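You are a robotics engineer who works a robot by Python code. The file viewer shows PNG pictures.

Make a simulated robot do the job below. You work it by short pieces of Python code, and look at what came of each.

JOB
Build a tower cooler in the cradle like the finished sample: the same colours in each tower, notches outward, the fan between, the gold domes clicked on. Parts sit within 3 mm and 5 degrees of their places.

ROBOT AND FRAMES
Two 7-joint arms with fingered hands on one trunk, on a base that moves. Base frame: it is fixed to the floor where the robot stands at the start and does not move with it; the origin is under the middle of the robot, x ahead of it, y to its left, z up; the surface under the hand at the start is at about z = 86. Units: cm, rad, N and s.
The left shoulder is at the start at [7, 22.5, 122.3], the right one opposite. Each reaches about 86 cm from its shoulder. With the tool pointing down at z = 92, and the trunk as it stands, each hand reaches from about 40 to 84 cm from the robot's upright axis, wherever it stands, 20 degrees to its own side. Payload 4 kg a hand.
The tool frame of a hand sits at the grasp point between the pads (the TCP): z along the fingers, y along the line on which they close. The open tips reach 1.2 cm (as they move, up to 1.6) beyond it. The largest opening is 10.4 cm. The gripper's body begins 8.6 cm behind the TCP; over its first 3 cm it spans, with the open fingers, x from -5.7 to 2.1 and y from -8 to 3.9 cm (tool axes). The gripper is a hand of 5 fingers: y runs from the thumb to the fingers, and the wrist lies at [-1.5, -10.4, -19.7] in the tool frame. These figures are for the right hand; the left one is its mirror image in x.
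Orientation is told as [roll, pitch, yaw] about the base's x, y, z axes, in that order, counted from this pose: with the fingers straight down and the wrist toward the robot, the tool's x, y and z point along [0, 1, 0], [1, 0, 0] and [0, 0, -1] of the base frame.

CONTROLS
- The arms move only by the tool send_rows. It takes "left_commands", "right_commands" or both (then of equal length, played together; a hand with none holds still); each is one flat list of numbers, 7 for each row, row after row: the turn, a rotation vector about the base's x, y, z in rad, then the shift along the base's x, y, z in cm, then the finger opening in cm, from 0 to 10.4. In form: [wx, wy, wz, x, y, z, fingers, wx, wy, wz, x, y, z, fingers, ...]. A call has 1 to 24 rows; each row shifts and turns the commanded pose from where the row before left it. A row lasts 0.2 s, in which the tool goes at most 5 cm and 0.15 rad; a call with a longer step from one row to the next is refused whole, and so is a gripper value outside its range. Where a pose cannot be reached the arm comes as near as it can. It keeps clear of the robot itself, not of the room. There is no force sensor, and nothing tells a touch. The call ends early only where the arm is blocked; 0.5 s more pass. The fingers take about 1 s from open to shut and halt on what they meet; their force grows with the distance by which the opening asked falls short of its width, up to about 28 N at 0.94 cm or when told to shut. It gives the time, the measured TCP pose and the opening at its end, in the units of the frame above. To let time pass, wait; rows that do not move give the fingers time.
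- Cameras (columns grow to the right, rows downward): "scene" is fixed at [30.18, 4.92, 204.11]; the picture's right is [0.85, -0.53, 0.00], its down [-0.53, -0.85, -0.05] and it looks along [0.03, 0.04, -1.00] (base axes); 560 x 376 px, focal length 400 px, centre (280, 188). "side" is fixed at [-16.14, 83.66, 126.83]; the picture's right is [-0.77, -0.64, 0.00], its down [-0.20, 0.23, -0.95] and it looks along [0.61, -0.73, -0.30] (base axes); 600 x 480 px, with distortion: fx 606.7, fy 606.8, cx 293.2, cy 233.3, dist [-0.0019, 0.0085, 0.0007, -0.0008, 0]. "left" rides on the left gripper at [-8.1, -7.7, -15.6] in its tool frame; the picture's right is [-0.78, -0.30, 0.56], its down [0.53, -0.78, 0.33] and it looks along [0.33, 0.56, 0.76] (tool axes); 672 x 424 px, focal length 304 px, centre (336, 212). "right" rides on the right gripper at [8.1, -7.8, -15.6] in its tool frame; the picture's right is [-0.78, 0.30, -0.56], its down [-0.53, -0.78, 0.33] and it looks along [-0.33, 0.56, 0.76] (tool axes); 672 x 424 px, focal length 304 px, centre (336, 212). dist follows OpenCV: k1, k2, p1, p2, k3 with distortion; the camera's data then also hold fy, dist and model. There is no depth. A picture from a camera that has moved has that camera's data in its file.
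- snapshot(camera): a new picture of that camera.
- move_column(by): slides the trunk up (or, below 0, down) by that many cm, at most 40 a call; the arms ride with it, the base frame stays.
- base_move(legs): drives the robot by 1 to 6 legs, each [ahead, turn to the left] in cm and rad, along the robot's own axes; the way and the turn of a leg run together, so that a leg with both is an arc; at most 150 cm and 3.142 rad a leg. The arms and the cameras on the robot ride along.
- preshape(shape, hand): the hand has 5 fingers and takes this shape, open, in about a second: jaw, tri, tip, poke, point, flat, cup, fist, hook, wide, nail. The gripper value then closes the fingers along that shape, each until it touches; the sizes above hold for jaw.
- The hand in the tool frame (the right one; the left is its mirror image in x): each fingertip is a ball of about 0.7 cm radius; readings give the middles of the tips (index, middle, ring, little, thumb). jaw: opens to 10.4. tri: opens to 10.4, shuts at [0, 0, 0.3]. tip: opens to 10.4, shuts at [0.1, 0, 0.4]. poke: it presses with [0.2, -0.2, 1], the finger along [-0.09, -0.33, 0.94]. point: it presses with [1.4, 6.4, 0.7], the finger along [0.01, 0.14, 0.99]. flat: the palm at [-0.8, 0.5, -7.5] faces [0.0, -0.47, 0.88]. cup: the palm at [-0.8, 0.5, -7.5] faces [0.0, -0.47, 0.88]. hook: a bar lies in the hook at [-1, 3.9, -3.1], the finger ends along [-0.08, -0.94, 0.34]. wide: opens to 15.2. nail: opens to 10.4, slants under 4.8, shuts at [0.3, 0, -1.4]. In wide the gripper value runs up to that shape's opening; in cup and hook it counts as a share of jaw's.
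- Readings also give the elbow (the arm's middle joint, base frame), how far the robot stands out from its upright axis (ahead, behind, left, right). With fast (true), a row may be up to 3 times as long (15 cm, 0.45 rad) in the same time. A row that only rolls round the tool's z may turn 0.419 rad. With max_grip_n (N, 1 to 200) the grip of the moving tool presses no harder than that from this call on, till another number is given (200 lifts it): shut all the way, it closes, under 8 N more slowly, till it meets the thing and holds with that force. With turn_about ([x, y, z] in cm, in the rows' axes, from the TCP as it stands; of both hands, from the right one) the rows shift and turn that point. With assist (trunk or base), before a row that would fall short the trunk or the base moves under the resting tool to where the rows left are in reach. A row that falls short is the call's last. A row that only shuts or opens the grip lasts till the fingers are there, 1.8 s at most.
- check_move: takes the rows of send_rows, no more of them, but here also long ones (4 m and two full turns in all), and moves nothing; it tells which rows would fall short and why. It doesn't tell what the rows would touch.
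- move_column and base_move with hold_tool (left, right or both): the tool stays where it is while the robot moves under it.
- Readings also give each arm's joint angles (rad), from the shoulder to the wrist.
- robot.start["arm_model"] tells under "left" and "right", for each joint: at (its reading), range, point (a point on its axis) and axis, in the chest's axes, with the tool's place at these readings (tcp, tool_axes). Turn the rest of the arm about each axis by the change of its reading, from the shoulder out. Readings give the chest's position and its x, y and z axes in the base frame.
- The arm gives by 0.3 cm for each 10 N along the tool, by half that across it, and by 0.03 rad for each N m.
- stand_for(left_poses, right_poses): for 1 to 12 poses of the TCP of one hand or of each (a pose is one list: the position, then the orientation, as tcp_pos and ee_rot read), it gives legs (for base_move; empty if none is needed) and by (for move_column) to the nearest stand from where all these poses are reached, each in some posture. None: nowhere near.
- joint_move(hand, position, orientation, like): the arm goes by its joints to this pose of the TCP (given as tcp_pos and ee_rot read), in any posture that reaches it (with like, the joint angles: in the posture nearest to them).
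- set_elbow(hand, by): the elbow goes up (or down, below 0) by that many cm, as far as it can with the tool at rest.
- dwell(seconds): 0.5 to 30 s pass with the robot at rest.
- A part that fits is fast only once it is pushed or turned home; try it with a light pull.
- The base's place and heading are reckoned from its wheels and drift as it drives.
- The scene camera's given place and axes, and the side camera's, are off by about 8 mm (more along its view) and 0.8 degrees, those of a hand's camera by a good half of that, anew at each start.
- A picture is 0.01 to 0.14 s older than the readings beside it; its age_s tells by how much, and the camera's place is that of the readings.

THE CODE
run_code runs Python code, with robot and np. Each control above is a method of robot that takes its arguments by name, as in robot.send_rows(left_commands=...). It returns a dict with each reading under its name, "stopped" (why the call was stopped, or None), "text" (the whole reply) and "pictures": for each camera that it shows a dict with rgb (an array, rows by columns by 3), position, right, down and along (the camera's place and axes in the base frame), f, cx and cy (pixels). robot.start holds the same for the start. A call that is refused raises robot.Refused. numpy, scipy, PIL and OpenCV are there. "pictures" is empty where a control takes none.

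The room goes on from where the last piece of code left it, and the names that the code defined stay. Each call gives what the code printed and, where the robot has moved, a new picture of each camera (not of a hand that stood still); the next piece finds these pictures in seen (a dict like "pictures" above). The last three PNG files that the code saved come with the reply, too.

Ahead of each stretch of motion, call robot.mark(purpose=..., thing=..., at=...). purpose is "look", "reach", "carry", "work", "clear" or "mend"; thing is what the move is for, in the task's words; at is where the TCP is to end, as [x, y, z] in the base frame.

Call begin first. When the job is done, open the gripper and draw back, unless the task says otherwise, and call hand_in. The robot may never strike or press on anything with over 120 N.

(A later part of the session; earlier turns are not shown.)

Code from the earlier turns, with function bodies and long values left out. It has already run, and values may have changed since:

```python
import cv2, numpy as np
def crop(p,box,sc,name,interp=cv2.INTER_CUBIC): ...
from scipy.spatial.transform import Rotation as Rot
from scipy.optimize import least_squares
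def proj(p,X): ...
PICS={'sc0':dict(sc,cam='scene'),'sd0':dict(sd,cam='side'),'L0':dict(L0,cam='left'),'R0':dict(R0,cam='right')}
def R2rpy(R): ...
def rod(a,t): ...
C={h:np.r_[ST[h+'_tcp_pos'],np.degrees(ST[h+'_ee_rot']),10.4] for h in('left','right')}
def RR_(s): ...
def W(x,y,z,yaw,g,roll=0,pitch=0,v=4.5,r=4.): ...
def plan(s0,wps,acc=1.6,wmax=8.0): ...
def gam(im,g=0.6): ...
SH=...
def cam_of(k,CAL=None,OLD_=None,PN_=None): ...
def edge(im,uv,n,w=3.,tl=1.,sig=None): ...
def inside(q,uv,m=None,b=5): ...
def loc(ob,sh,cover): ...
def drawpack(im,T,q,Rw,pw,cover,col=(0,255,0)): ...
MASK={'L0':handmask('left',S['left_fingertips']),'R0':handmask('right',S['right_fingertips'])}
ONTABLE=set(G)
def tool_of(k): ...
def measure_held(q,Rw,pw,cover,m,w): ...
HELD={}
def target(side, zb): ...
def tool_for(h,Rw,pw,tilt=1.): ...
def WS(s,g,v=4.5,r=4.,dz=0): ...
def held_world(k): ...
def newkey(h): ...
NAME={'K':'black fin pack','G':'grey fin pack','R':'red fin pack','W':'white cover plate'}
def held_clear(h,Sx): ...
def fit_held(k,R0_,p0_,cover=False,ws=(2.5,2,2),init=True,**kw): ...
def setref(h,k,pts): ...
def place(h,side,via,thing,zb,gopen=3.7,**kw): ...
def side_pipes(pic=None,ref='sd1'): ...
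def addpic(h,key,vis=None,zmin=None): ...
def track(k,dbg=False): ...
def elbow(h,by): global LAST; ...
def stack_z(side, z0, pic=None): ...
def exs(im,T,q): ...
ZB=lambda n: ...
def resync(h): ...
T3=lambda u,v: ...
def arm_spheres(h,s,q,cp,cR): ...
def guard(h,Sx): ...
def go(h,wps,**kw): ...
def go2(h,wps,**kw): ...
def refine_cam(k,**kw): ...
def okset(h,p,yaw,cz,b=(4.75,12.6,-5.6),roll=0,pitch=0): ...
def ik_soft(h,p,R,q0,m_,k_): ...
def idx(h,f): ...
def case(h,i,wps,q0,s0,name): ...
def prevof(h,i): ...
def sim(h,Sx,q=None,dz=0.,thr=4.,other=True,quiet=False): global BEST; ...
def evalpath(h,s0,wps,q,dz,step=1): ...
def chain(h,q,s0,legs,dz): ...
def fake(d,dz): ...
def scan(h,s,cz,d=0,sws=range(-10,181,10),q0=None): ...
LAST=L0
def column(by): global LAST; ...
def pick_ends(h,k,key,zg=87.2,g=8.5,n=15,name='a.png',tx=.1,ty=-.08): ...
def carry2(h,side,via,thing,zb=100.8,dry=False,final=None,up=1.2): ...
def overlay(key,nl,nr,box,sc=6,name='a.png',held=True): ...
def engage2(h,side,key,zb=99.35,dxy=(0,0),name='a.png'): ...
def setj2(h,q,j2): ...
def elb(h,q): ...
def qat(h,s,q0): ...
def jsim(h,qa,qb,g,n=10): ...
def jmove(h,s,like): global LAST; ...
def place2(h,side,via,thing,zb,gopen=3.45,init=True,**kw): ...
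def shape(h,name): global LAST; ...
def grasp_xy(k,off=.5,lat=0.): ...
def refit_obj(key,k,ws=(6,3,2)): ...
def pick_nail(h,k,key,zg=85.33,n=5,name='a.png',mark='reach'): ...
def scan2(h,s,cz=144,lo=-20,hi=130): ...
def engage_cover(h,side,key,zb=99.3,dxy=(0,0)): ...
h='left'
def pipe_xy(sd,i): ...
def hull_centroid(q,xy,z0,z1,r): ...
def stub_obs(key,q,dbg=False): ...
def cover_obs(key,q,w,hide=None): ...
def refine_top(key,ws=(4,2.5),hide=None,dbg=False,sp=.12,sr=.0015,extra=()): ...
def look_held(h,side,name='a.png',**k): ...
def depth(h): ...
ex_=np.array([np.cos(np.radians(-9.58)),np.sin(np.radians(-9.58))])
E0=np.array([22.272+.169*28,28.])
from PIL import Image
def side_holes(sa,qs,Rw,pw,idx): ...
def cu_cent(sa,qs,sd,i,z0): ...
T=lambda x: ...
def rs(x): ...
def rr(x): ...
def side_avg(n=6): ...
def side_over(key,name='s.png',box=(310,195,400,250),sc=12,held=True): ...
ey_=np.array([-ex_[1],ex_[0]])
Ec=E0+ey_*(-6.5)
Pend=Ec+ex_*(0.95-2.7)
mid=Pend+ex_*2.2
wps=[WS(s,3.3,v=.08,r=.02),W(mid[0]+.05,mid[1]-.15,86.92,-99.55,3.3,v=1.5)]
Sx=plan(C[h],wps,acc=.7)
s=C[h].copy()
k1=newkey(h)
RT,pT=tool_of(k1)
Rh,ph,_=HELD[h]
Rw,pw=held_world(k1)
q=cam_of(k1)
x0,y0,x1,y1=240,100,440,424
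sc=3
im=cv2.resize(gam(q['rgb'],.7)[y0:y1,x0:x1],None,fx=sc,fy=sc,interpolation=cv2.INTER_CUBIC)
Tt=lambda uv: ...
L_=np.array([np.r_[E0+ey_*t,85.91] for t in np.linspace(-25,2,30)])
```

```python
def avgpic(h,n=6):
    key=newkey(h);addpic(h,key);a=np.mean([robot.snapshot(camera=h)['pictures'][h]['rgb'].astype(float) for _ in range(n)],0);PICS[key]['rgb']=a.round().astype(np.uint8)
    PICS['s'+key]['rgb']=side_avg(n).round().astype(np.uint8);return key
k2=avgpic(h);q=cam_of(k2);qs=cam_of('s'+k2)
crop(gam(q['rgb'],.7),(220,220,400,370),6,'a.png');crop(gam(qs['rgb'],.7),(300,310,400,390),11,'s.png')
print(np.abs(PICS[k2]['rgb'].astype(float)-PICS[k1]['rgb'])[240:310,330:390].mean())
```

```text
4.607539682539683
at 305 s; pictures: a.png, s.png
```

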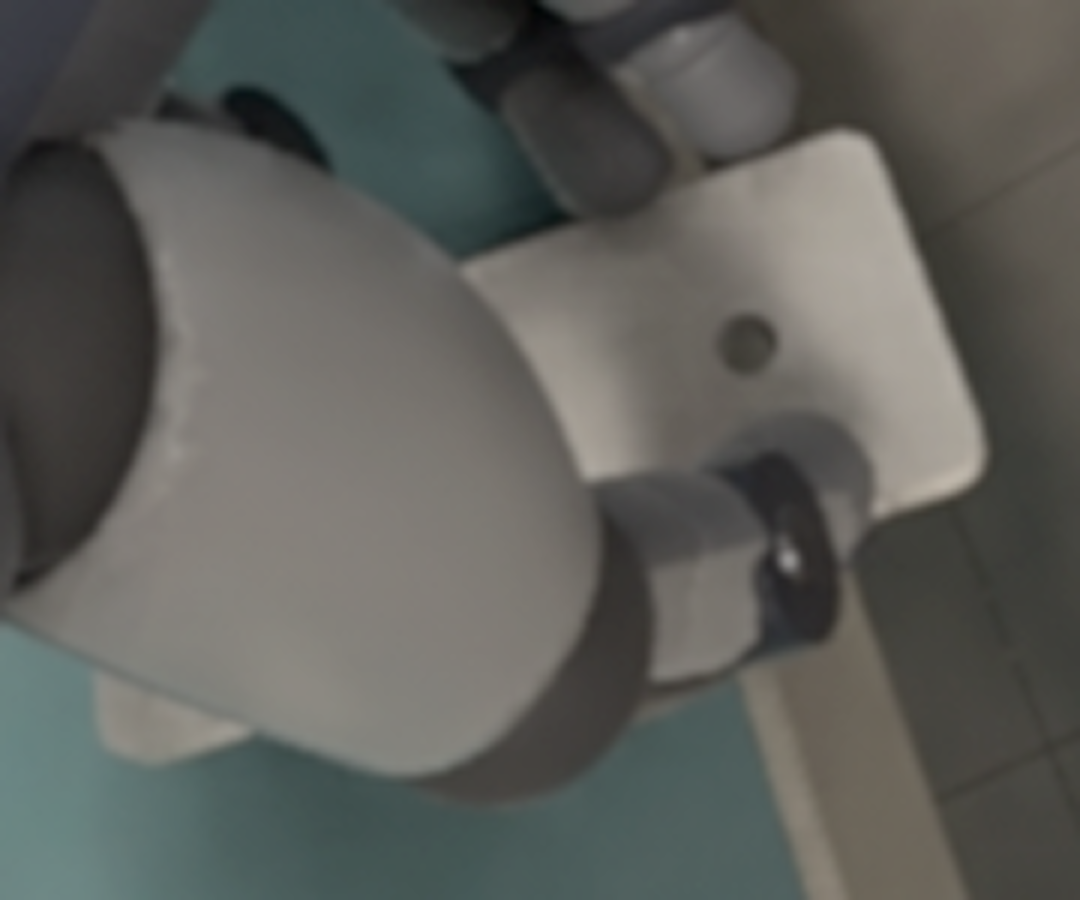

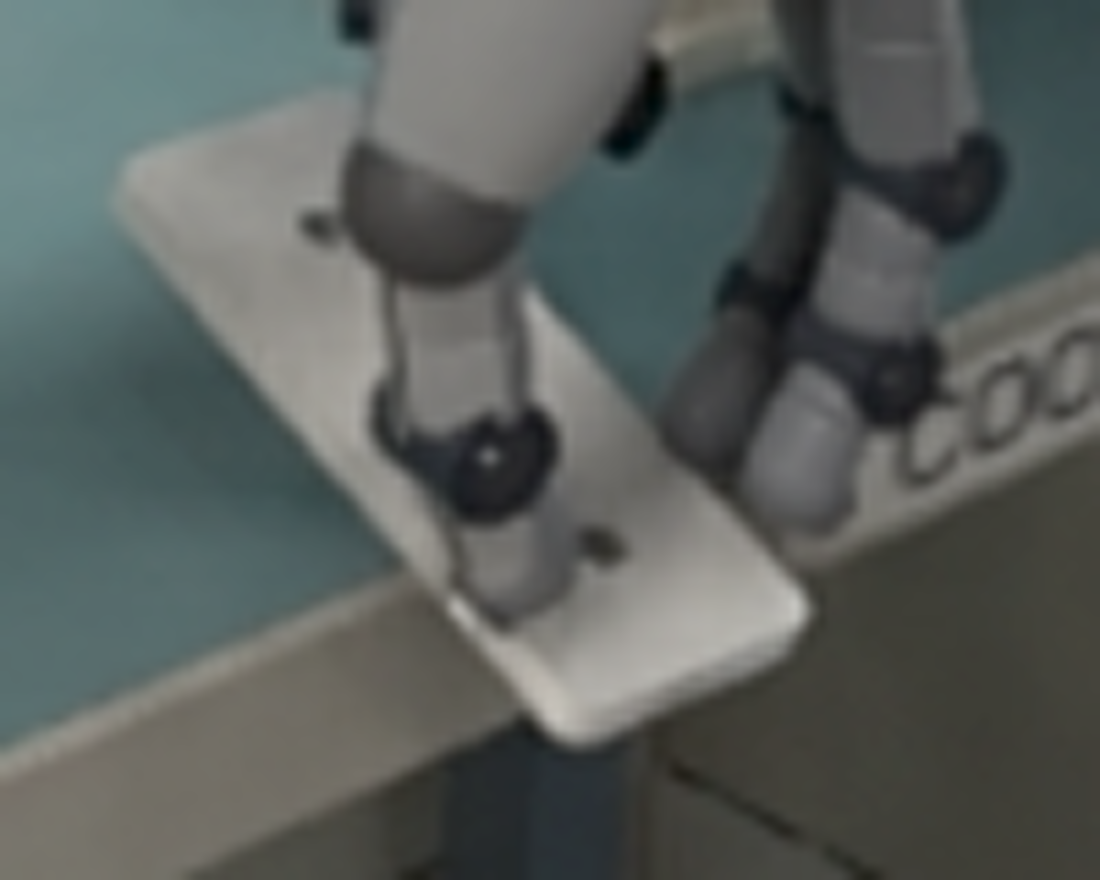

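```python
def joint_fit(key,Rw,pw,ws=(6,4,3,2),side=True,soff=(0,0),mask=None,pts=(),pr=(.5,2.)):
    q=cam_of(key);qs=cam_of('s'+key);x=np.zeros(6);Tf=lambda x:(Rot.from_rotvec(x[:3]).as_matrix()@Rw,pw+x[3:])
    for w in ws:
        ob=measure_held(q,*Tf(x),True,MASK[key] if mask is None else mask,w) if w else []
        if ob: Lc=np.array([loc(o,SH,True) for o in ob]);uv,n,sg=[np.array([o[j] for o in ob]) for j in(4,5,6)]
        def f(x):
            R_,p_=Tf(x);r=[((proj(q,p_+Lc@R_.T)-uv)*n).sum(1)/sg*.5] if ob else []
            for cam,L,u_,s_ in pts: r.append((proj(q if cam=='h' else qs,p_+R_@np.array(L))[0]+(0 if cam=='h' else np.array(soff))-u_)/s_)
            return np.concatenate(r+[x[:3]/pr[0],x[3:]/pr[1]])
        x=least_squares(f,x,loss='soft_l1').x
    print('  joint: n',len(ob),'pts res',f(x)[len(ob):-6].round(1),'med %.2f'%np.median(np.abs(f(x)[:max(1,len(ob))])));return Tf(x)
th=SH['cth'];pi_=SH['pitch'];hl=SH['chl'];cw=SH['cw']
Rw,pw=held_world(k1);print(Rw@[0,1,0])
sg_=-1 if (Rw@[0,1,0])[0]>0 else 1   # sign of the near end
S2=lambda a,b:np.array([300+a/11,310+b/11]);H2=lambda a,b:np.array([220+a/6,220+b/6])
su=1 if (Rw@[1,0,0])[1]>0 else -1   # sign of the +y side
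c_=.13
pts=[('h',[0,sg_*pi_,th],H2(748,343),.2),('s',[0,sg_*pi_,th],S2(603,546),.3),('s',[0,-sg_*pi_,th],S2(320,228),.3),
 ('h',[-su*(cw-c_),sg_*(hl-c_),th],H2(868,134),1.),('h',[su*(cw-c_),sg_*(hl-c_),th],H2(980,468),1.5),('s',[su*(cw-c_),-sg_*(hl-c_),th],S2(125,170),1.),('s',[-su*(cw-c_),sg_*(hl-c_),th],S2(803,598),1.),('h',[su*(cw-c_),-sg_*(hl-c_),th],H2(108,745),2.)]
Rw,pw=joint_fit(k2,Rw,pw,ws=(0,3,2,2),pts=pts,soff=(.3,.5));print(Rw,pw)
com=pw+Rw@[0,0,th/2];axl=-sg_*Rw[:,1];print('COM inside edge',(com[:2]-E0)@ex_,'tilt',np.degrees(np.arcsin(axl[2])),'azimuth',np.degrees(np.arctan2(axl[1],axl[0])))
RT,pT=tool_of(k2);tp=pT+np.array(LAST['left_fingertips'])[[0,1,4]]@RT.T;print('tips in cover frame',((tp-pw)@Rw).round(2),tp.round(2))
for nm,qq,box,sc in(('a.png',q,(220,220,400,370),6),('s.png',qs,(300,310,400,390),11)):
    x0,y0,x1,y1=box;im=cv2.resize(gam(qq['rgb'],.7)[y0:y1,x0:x1],None,fx=sc,fy=sc,interpolation=cv2.INTER_CUBIC);Tt=lambda uv:((np.array(uv)-[x0,y0])*sc).astype(np.int32)
    cv2.polylines(im,[Tt(proj(qq,L_))],False,(255,0,0),1);drawpack(im,Tt,qq,Rw,pw,True);Image.fromarray(im).save(nm)
```

```text
[-0.968  0.252  0.004]
  joint: n 34 pts res [ 0.1  0.4 -0.5 -0.6  1.7  0.3 -1.5  0.1 -0.4 -1.7  0.1 -0.2  0.5  0.8  0.3  0.7] med 0.11
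[[ 0.205 -0.899 -0.387]
 [ 0.979  0.189  0.078]
 [ 0.003 -0.395  0.919]] [27.237 21.585 86.716]
COM inside edge 1.1875659598606483 tilt 23.263943185144104 azimuth -11.879949294173725
tips in cover frame [[-2.58  3.43  1.69]
 [-2.6   1.87  0.95]
 [ 1.85  2.79  1.52]] [[22.97 19.84 86.91]
 [24.66 19.47 86.84]
 [24.52 24.05 87.01]]
at 305 s; pictures: a.png, s.png
```

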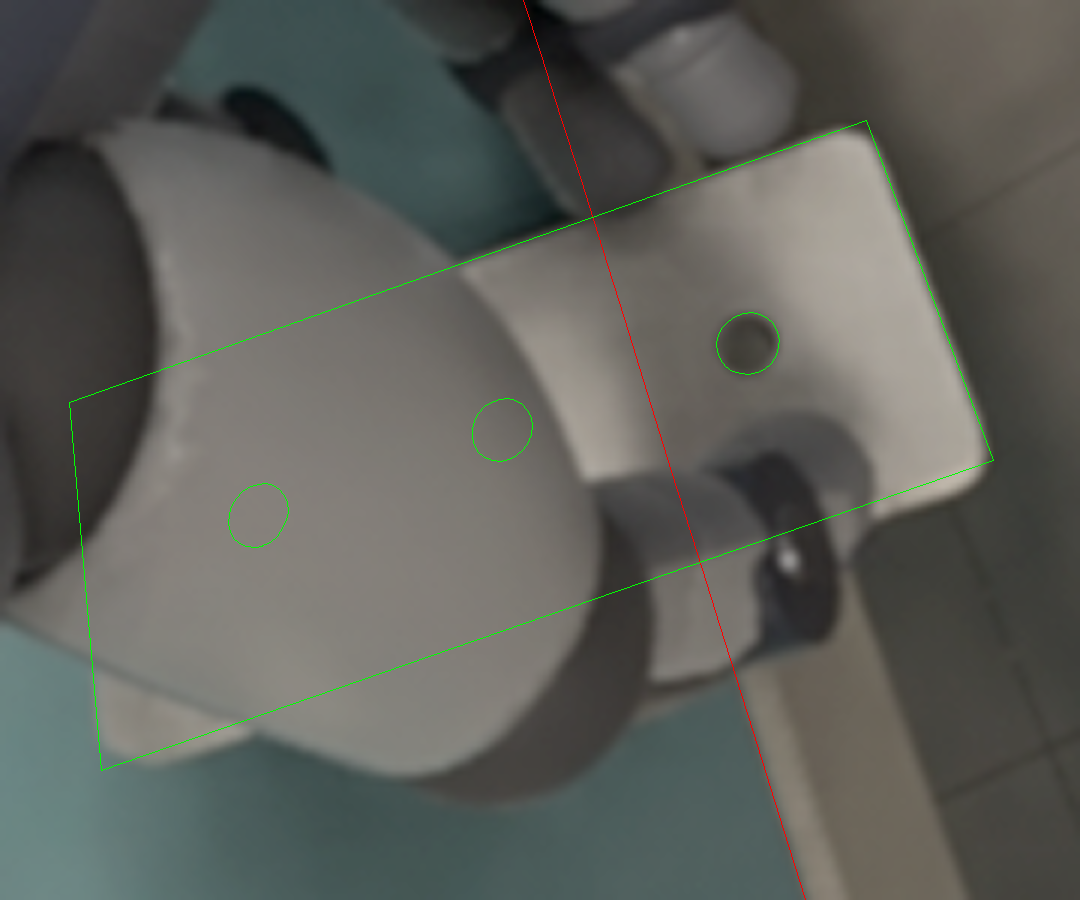

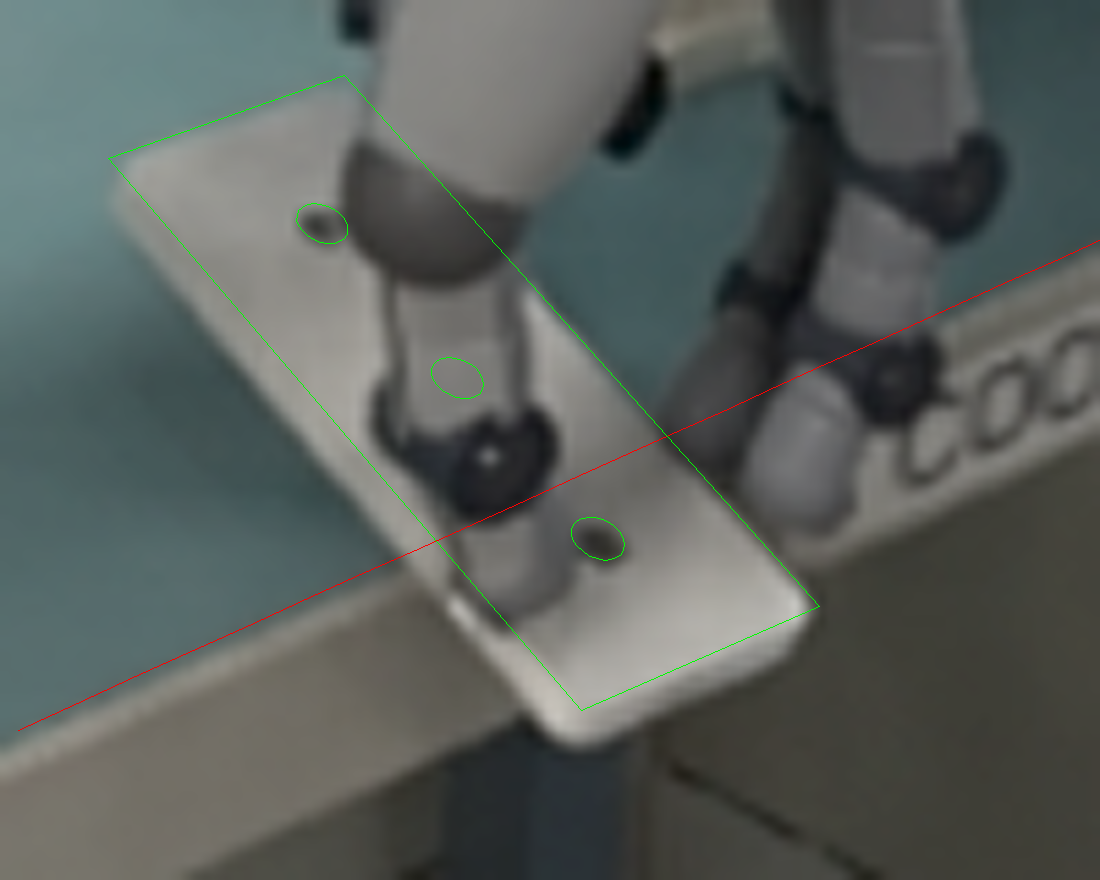

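```python
s=C[h].copy();a=s.copy();a[:2]+=ex_*.12;a[2]+=.8;b=a.copy();b[2]+=.35;c=b.copy();c[2]+=.1;c[:2]+=ey_*.25
go(h,[WS(a,3.3,v=.18,r=.05),WS(b,3.3,v=.3,r=.05),WS(c,5.4,v=.9)],acc=.5);print(LAST['left_fingertips'])
k3=avgpic(h);RT,pT=tool_of(k3)
az=np.radians(-11.9);Rw=rod([0,0,1.],az+np.pi/2);pw=np.r_[pw[:2]+ex_*.1,85.91]
fit_held(k3,RT.T@Rw,RT.T@(pw-pT),cover=True,sz=.15,st=1.0,ws=(5,3,2,1.5),box=(260,190,430,350),init=True,sc_=6);Rw,pw=held_world(k3);print(pw,(pw[:2]-E0)@ex_,np.degrees(np.arctan2(Rw[1,0],Rw[0,0])),'tcp off edge',(pT[:2]-E0)@ex_)
```

```text
t 308.0 stop None left tcp [24.34, 22.05, 88.37] [  0.17  -0.11 -99.81] w 5.34 elbow [26.93, 58.17, 125.11] wall 104.0 chest 144.06 err [0.03 0.07 0.28]
[[-0.77, 3.43, 0.45], [0.88, 3.39, 0.4], [2.58, -0.75, -5.54], [3.72, -0.8, -6.16], [0.19, -3.5, 0.29]]
  holes weak [np.float32(0.11688999), np.float32(0.022484263)]
  held: n 38 holes 0 res 0.19 pos [2.897 0.066 2.421] rot change [-0.11 -0.17  0.37] up [ 0.005 -0.    -1.   ] u [ 0.043 -0.999  0.   ] hole dr []
[27.248 21.602 85.97 ] 1.3050890448130528 77.72656191612204 tcp off edge -1.5973794334005706
at 308 s; pictures: scene, left, side, a.png
```

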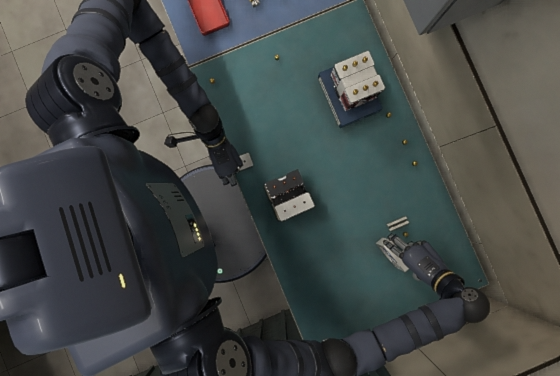

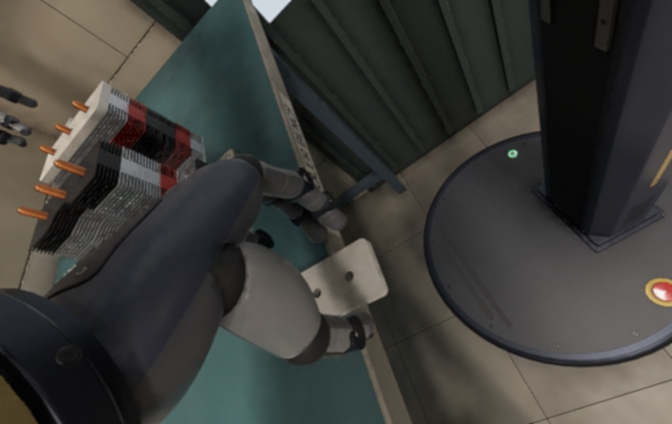

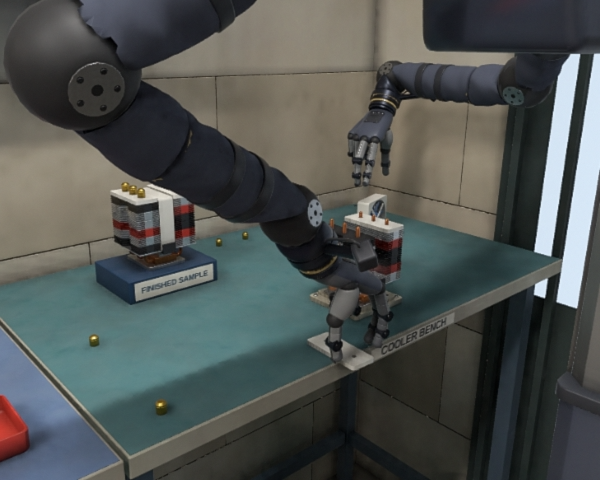

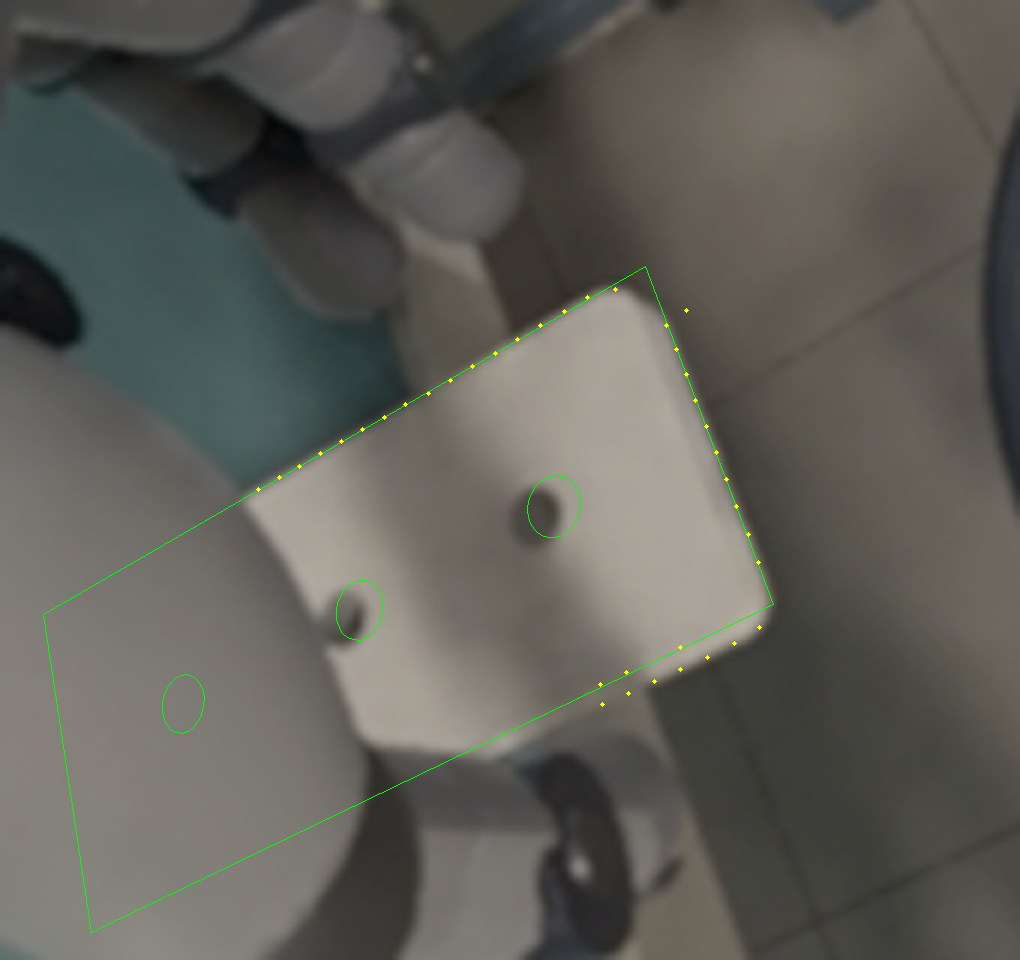

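```python
Rh,ph,_=HELD[h]
fit_held(k3,Rh,ph+[.28,0,0],cover=True,sz=.15,st=1.0,ws=(2,2,1.5,1.5),box=(260,190,430,350),init=False,sc_=6);Rw,pw=held_world(k3);print(pw,(pw[:2]-E0)@ex_,np.degrees(np.arctan2(Rw[1,0],Rw[0,0])),'tcp off edge',(pT[:2]-E0)@ex_)
# table edge as seen in this picture (teal -> beige), at table height
q=cam_of(k3);im=q['rgb'].astype(float);offs=[]
for t in list(np.linspace(-26,-13,10))+list(np.linspace(-2.5,-.5,5)):
    X=np.r_[E0+ey_*t,pw[2]];u_=proj(q,X)[0]
    if not inside(q,u_,MASK[k3]): continue
    n_=proj(q,X-np.r_[ex_,0]*.1)[0]-u_;tt=proj(q,X+np.r_[ey_,0]*.1)[0]-u_;nn=np.array([tt[1],-tt[0]])/np.linalg.norm(tt);nn*=np.sign(nn@n_);o_=edge(im,u_,nn,3,2.)
    if o_: offs.append((round(t,1),round(o_[0]/(nn@n_)*.1,2)))
print(offs)
```

```text
held: n 48 holes 1 res 0.30 pos [3.098 0.03  2.342] rot change [-0.09 -0.31  0.1 ] up [ 0.011 -0.002 -1.   ] u [ 0.044 -0.999  0.002] hole dr [np.float64(-0.18)]
[27.451 21.603 86.05 ] 1.5057821639431985 77.62670623468678 tcp off edge -1.5973794334005706
[(np.float64(-26.0), np.float64(0.0)), (np.float64(-24.6), np.float64(0.01)), (np.float64(-23.1), np.float64(0.0)), (np.float64(-21.7), np.float64(-0.0)), (np.float64(-20.2), np.float64(-0.0)), (np.float64(-18.8), np.float64(-0.0)), (np.float64(-17.3), np.float64(-0.28)), (np.float64(-2.0), np.float64(-0.14)), (np.float64(-1.5), np.float64(0.04)), (np.float64(-1.0), np.float64(0.05)), (np.float64(-0.5), np.float64(0.05))]
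at 308 s; pictures: a.png
```

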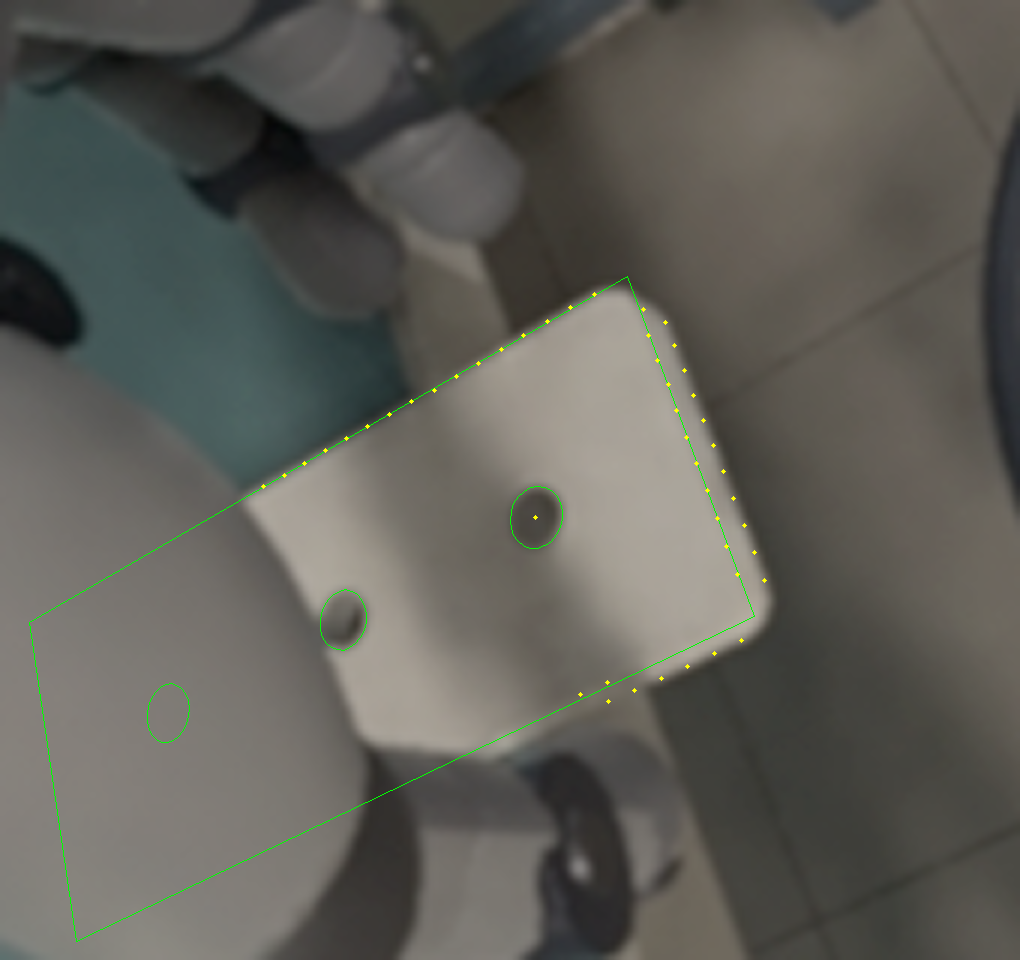

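```python
Rh,ph,_=HELD[h]
s=C[h].copy();axl=RT@Rh[:,1];axl=axl*np.sign(axl[0]);tgt=pw[:2]-axl[:2]/np.linalg.norm(axl[:2])*3.15;s[:2]+=tgt-pT[:2];s[2]=86.47;s[4]=-.8
s[5]+=np.degrees(np.arctan2(axl[1],axl[0]))-90-np.degrees(R2rpy(RT))[2];print(s,(tgt-E0)@ex_)
robot.mark(purpose='mend',thing=NAME['W'],at=[float(v) for v in s[:3]])
go2(h,[WS(s,5.4,v=.6,dz=1.2,r=.2),WS(s,5.4,v=.5)],tail=3.0,n=10,acc=.7);print(LAST['left_fingertips'])
k2=avgpic(h);RT,pT=tool_of(k2);ONTABLE.discard('W1')
fit_held(k2,RT.T@Rw,RT.T@(pw-pT),cover=True,sz=.15,st=1.5,ws=(4,3,2,1.5),box=(260,190,430,350),init=False,sc_=7)
print(held_world(k2));crop(gam(PICS['s'+k2]['rgb'],.7),(300,310,400,390),10,'s.png')
```

```text
[  24.283   22.086   86.47     0.      -0.8   -102.1      5.4  ] -1.6404703722434764
 t 311.0 stop None left tcp [24.27, 22.2, 86.79] [   0.4    -0.74 -102.1 ] w 3.5 elbow [27.77, 57.08, 124.68] wall 103.0 chest 144.06 err [-0.01  0.11  0.32]
[[-0.81, 2.53, 0.42], [0.85, 2.52, 0.48], [2.52, -0.71, -6.02], [3.58, -0.85, -6.6], [-0.06, -2.51, 0.31]]
  held: n 34 holes 1 res 0.33 pos [ 3.172 -0.128  0.718] rot change [ 0.34 -0.1  -0.23] up [ 0.013  0.017 -1.   ] u [ 0.001 -1.    -0.017] hole dr [np.float64(-0.22)]
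(array([[ 0.21 , -0.978,  0.009],
       [ 0.978,  0.21 , -0.004],
       [ 0.002,  0.01 ,  1.   ]]), array([27.365, 21.643, 86.113]))
at 311 s; pictures: scene, left, side, a.png, s.png
```

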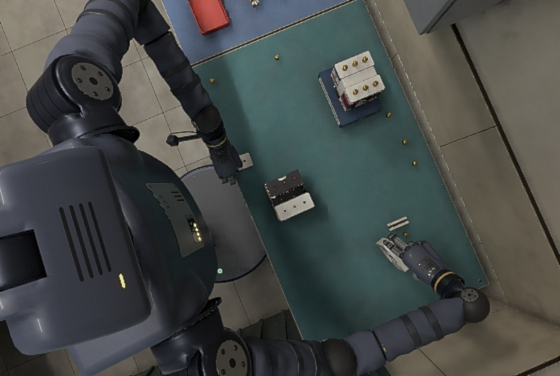

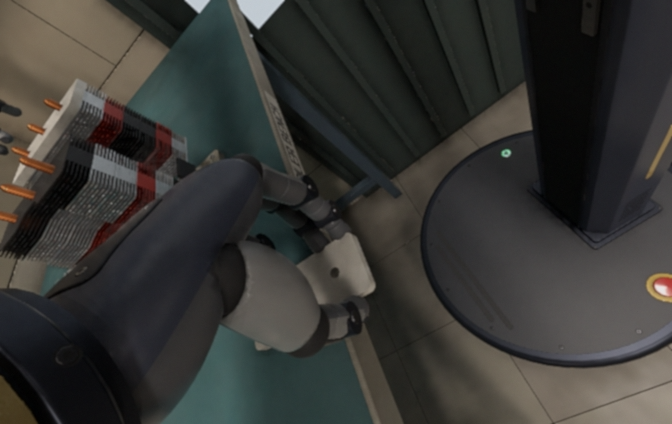

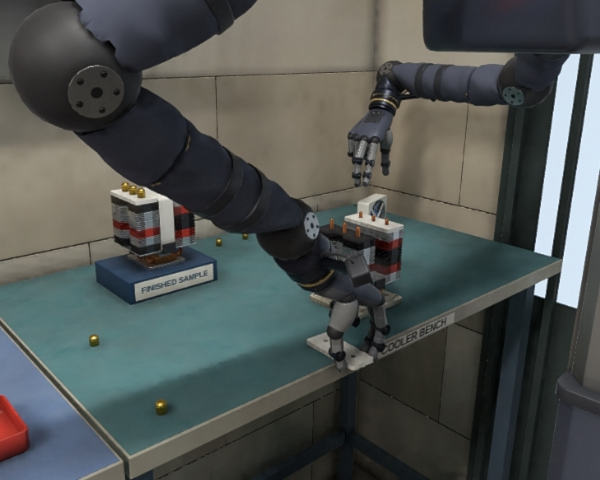

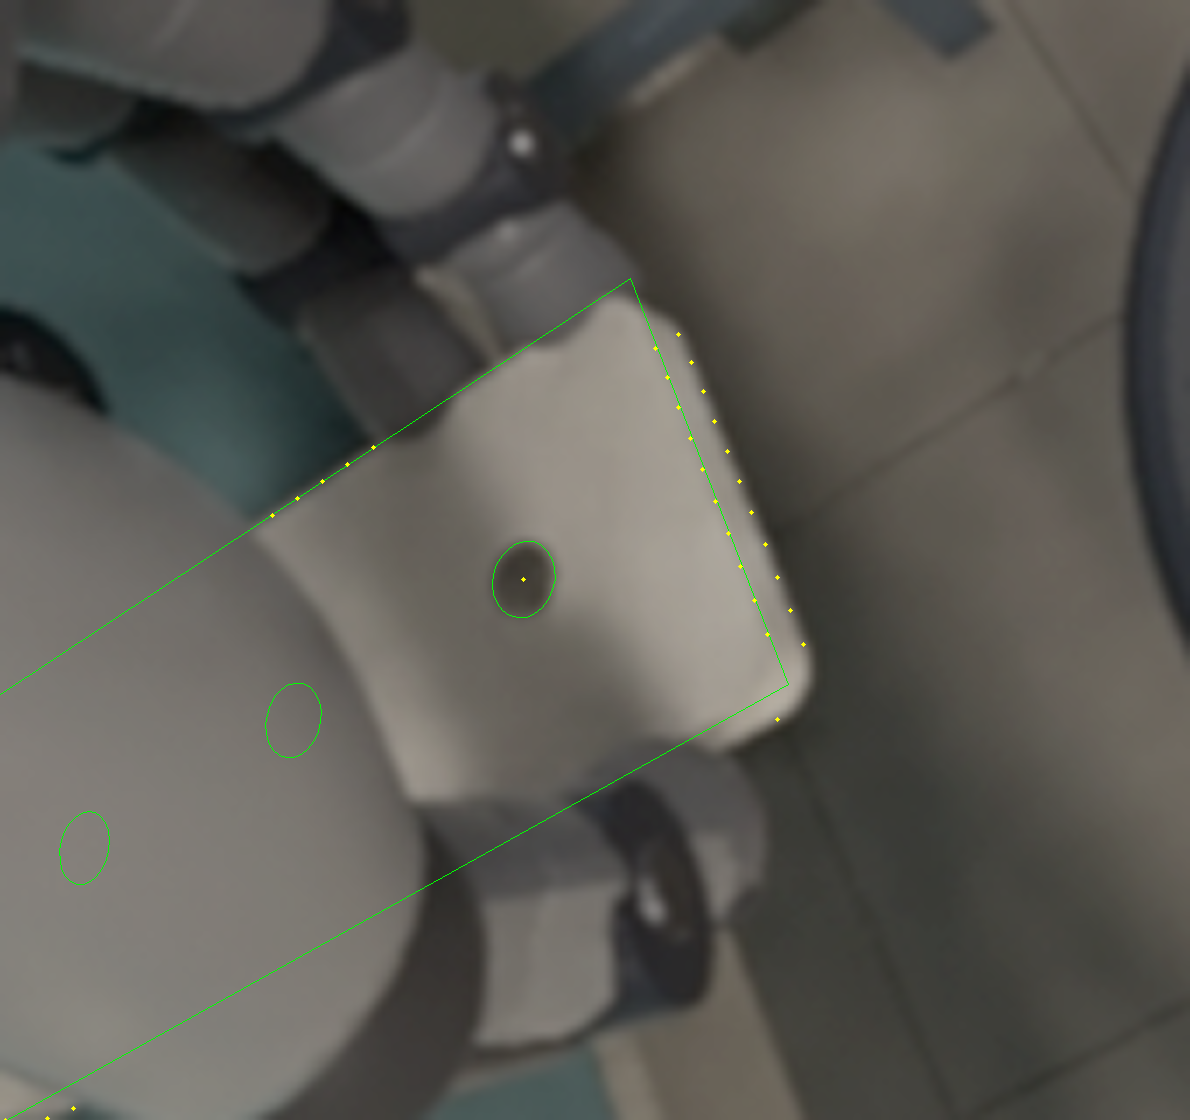

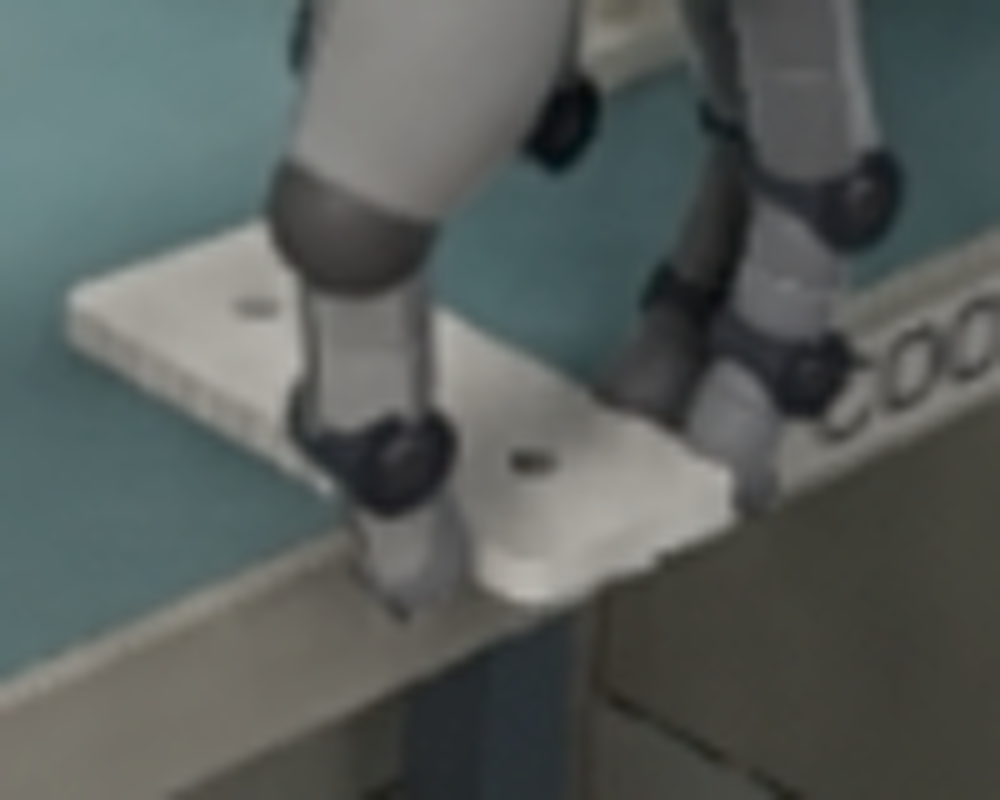

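```python
g=C[h][6];Rh,ph,_=HELD[h]
sT=tool_for(h,*target(1,101.0),tilt=1)
if abs(sT[5]+99)>90: HELD[h]=(Rh@np.diag([-1.,-1,1]),ph,True);sT=tool_for(h,*target(1,101.0),tilt=1)
print(sT)
robot.mark(purpose='carry',thing=NAME['W'],at=[float(sT[0]),float(sT[1]),99.4])
s0=C[h].copy();s1=s0.copy();s1[:3]+=[.3,0,1.3];s2=s0.copy();s2[:3]=[28.3,20.3,91.5];s2[3]=3
s3=np.array([32.4,15.0,102.2,5,-.8,-99.6,g])
wps=[WS(s1,g,v=.8,r=.7),WS(s2,g,v=2.2,r=3),WS(s3,g,v=2.8)]
Sx=plan(C[h],wps,acc=.7);sim(h,Sx);held_clear(h,Sx);print(len(Sx))
go(h,wps,acc=.7);print(LAST['left_fingertips'])
k3=avgpic(h);Rh,ph,_=HELD[h];Rx=Rot.from_rotvec([0,-np.radians(4),0]).as_matrix()
fit_held(k3,Rx@Rh,Rx@(ph-[0,0,.4])+[0,0,.4],cover=True,sz=.15,st=3,ws=(6,4,3,2,1.5),box=(240,190,430,365),init=False,sc_=6)
print(held_world(k3));sa,qs=side_over(k3,box=(290,190,380,245))
```

```text
[ 32.92    9.175 101.678   0.76   -0.956 -99.183]
  sim left 11 rows ikerr 0.001 sw 80 elbow [ 33.  56. 128.] q2 0.85 near limits {} {'table/hand': (-0.1, 1), 'plates/hand': (0.9, 8), 'plates/palm': (2.9, 6), 'cooler/hand': (2.2, 8)}
  load clearance {'plates': (2.4, 9)}
12
 t 313.7 stop None left tcp [32.42, 15.25, 102.42] [  4.98  -1.03 -99.87] w 3.45 elbow [33.25, 56.16, 128.65] wall 102.9 chest 144.02 err [0.02 0.25 0.22]
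[[-0.71, 2.4, 0.4], [0.9, 2.38, 0.45], [2.54, -0.43, -6.5], [3.67, -0.53, -7.12], [-0.06, -2.51, 0.31]]
  held: n 35 holes 1 res 0.30 pos [ 3.101 -0.165  0.798] rot change [-0.69  1.36 -0.16] up [ 0.059  0.005 -0.998] u [0.001 1.    0.005] hole dr [np.float64(-0.27)]
(array([[-0.174,  0.984, -0.025],
       [-0.985, -0.173,  0.016],
       [ 0.012,  0.027,  1.   ]]), array([ 35.362,  14.796, 102.08 ]))
at 314 s; pictures: scene, left, side, a.png, s.png
```

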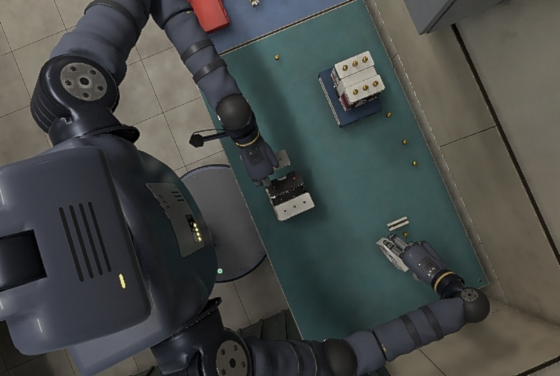

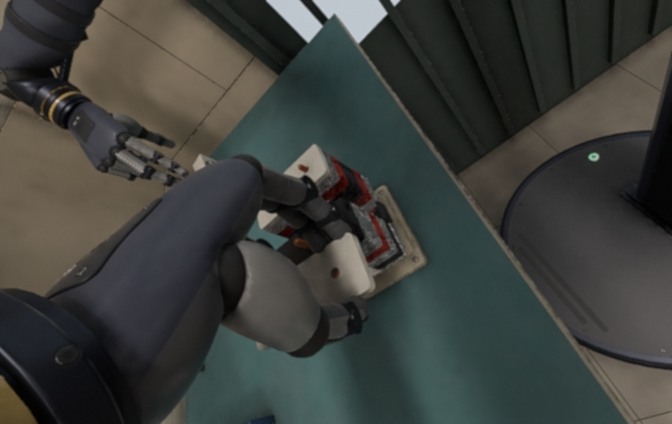

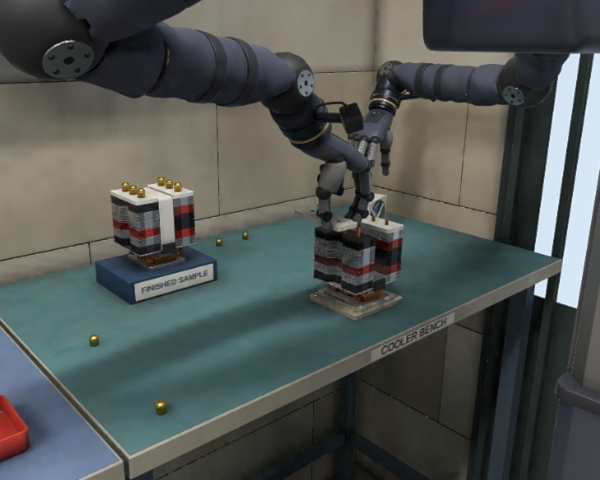

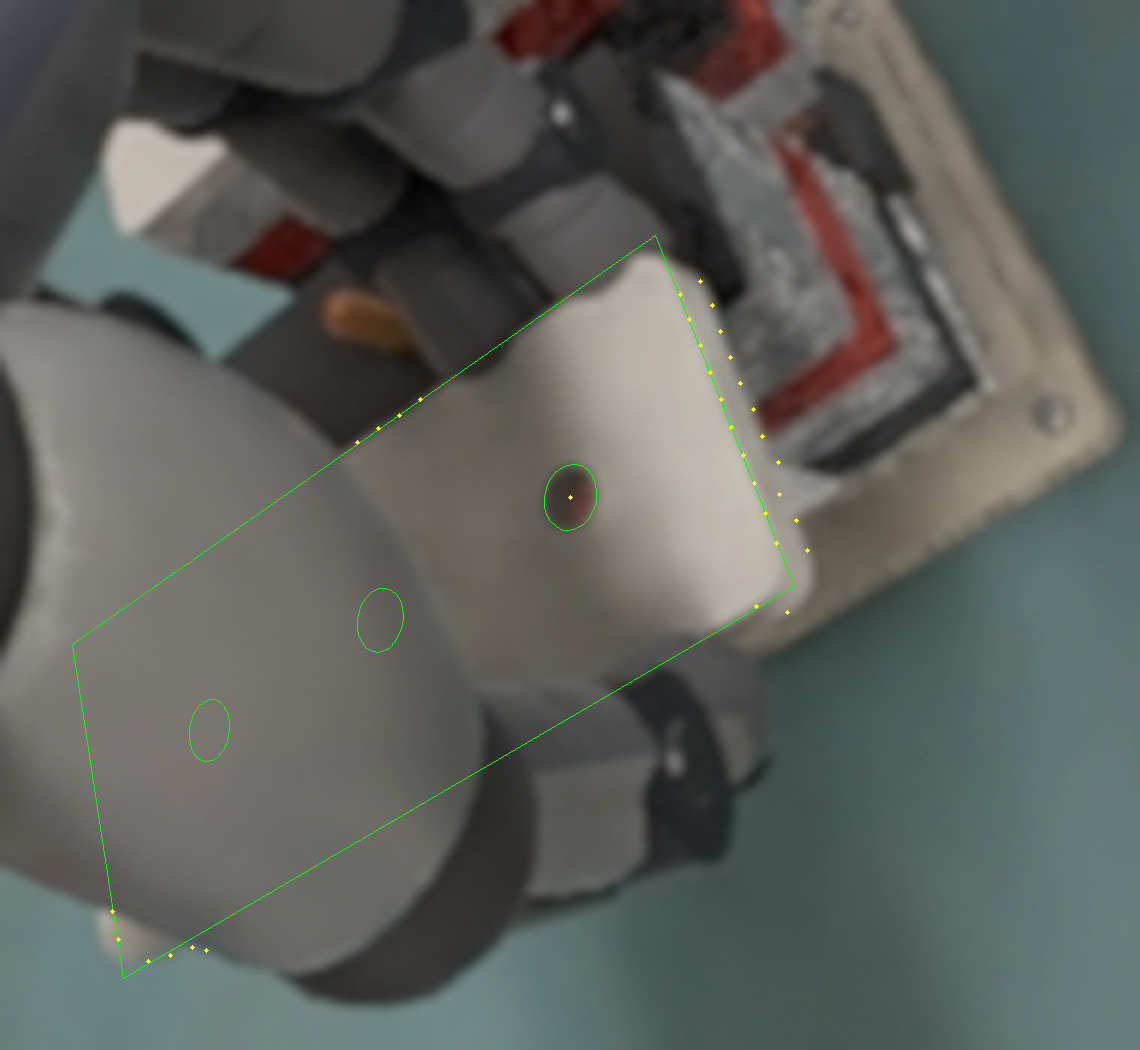

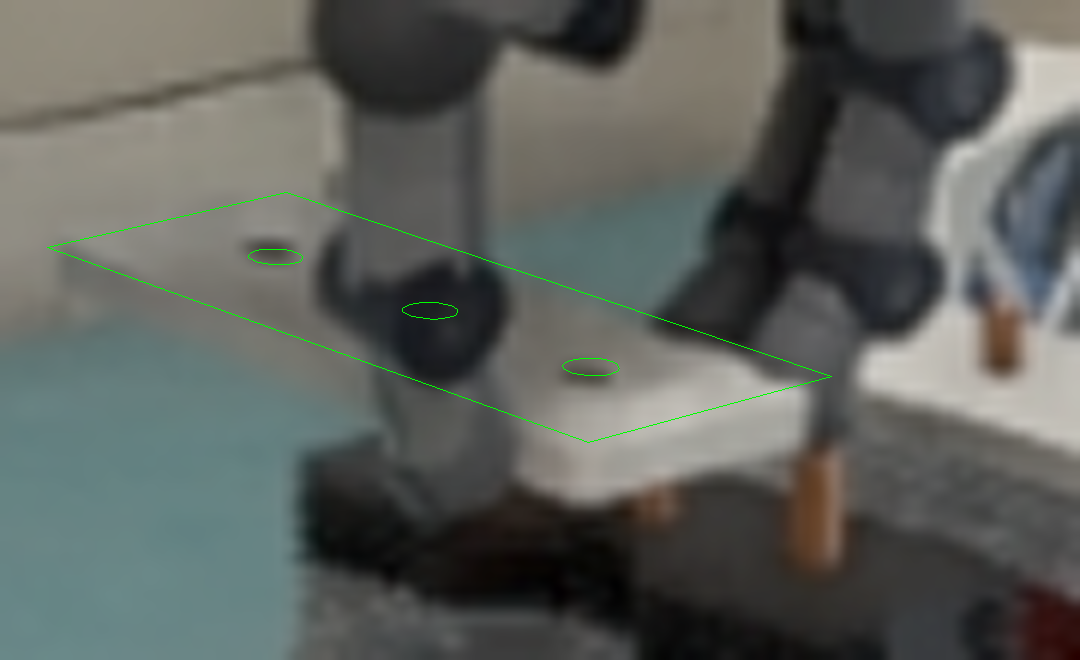

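```python
Rh,ph,_=HELD[h];Rx=Rot.from_rotvec([0,np.radians(1.0),0]).as_matrix();nh=ph+Rh@[0,-SH['pitch'],0];print('near hole in tool',nh)
HELD[h]=(Rx@Rh,nh+Rx@(ph-nh),True)
def holes_w(key):
    Rw,pw=held_world(key);return [pw+Rw@[0,i*SH['pitch'],0] for i in(-1,0,1)]   # near, middle, far (bottom face)
def aim(key,znear,rise=None,dxy=(0,0)):
    H=holes_w(key);Pn,Pf=pipe_xy(1,1),pipe_xy(1,-1);a=H[2]-H[0];dyaw=np.arctan2(*(Pf-Pn)[::-1])-np.arctan2(a[1],a[0]);now=np.degrees(np.arcsin(a[2]/np.linalg.norm(a)))
    print('  near hole err',(Pn-H[0][:2]).round(3),'far',(Pf-H[2][:2]).round(3),'z near %.2f far %.2f rise %.1f dyaw %.2f'%(H[0][2],H[2][2],now,np.degrees(dyaw)))
    Rd=rod([0,0,1.],dyaw)
    if rise is not None: Rd=Rot.from_rotvec(np.r_[ey_,0]*-np.radians(rise-now)).as_matrix()@Rd
    RT,pT=tool_of(key);dp=np.r_[Pn+dxy,znear]+Rd@(pT-H[0])-pT;c=PICS[key]['cmd'];s=c.copy();s[:3]+=dp;s[3:6]=np.degrees(R2rpy(Rd@RR_(c)));s[5]=c[5]+(s[5]-c[5]+180)%360-180;return s
s=aim(k3,100.5,rise=3.);print(s)
v=s.copy();v[:3]+=[-.1,1.0,.9];print(v)
go(h,[WS(v,g,v=1.8,r=.7),WS(s,g,v=.6)],acc=.6);print(LAST['left_fingertips'])
key=avgpic(h);q=cam_of(key)
im=gam(q['rgb'],.7).copy(); im[MASK[key]>0,2]=200; crop(im,(240,140,440,365),5,'a.png')
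sa,qs=side_over(key)
```

```text
near hole in tool [ 0.302 -0.162  0.631]
  near hole err [ 0.709 -6.05 ] far [ 0.726 -5.98 ] z near 102.00 far 102.25 rise 2.6 dyaw 0.74
[ 33.105   8.946 100.694   5.439  -0.805 -98.87    3.   ]
[ 33.005   9.946 101.594   5.439  -0.805 -98.87    3.   ]
 t 315.5 stop None left tcp [33.19, 9.16, 100.98] [  5.56  -0.74 -98.95] w 3.45 elbow [34.99, 50.56, 124.73] wall 97.7 chest 144.02 err [0.08 0.21 0.29]
[[-0.71, 2.4, 0.4], [0.9, 2.38, 0.45], [2.54, -0.43, -6.5], [3.67, -0.53, -7.12], [-0.06, -2.51, 0.31]]
at 316 s; pictures: scene, left, side, a.png, s.png
```

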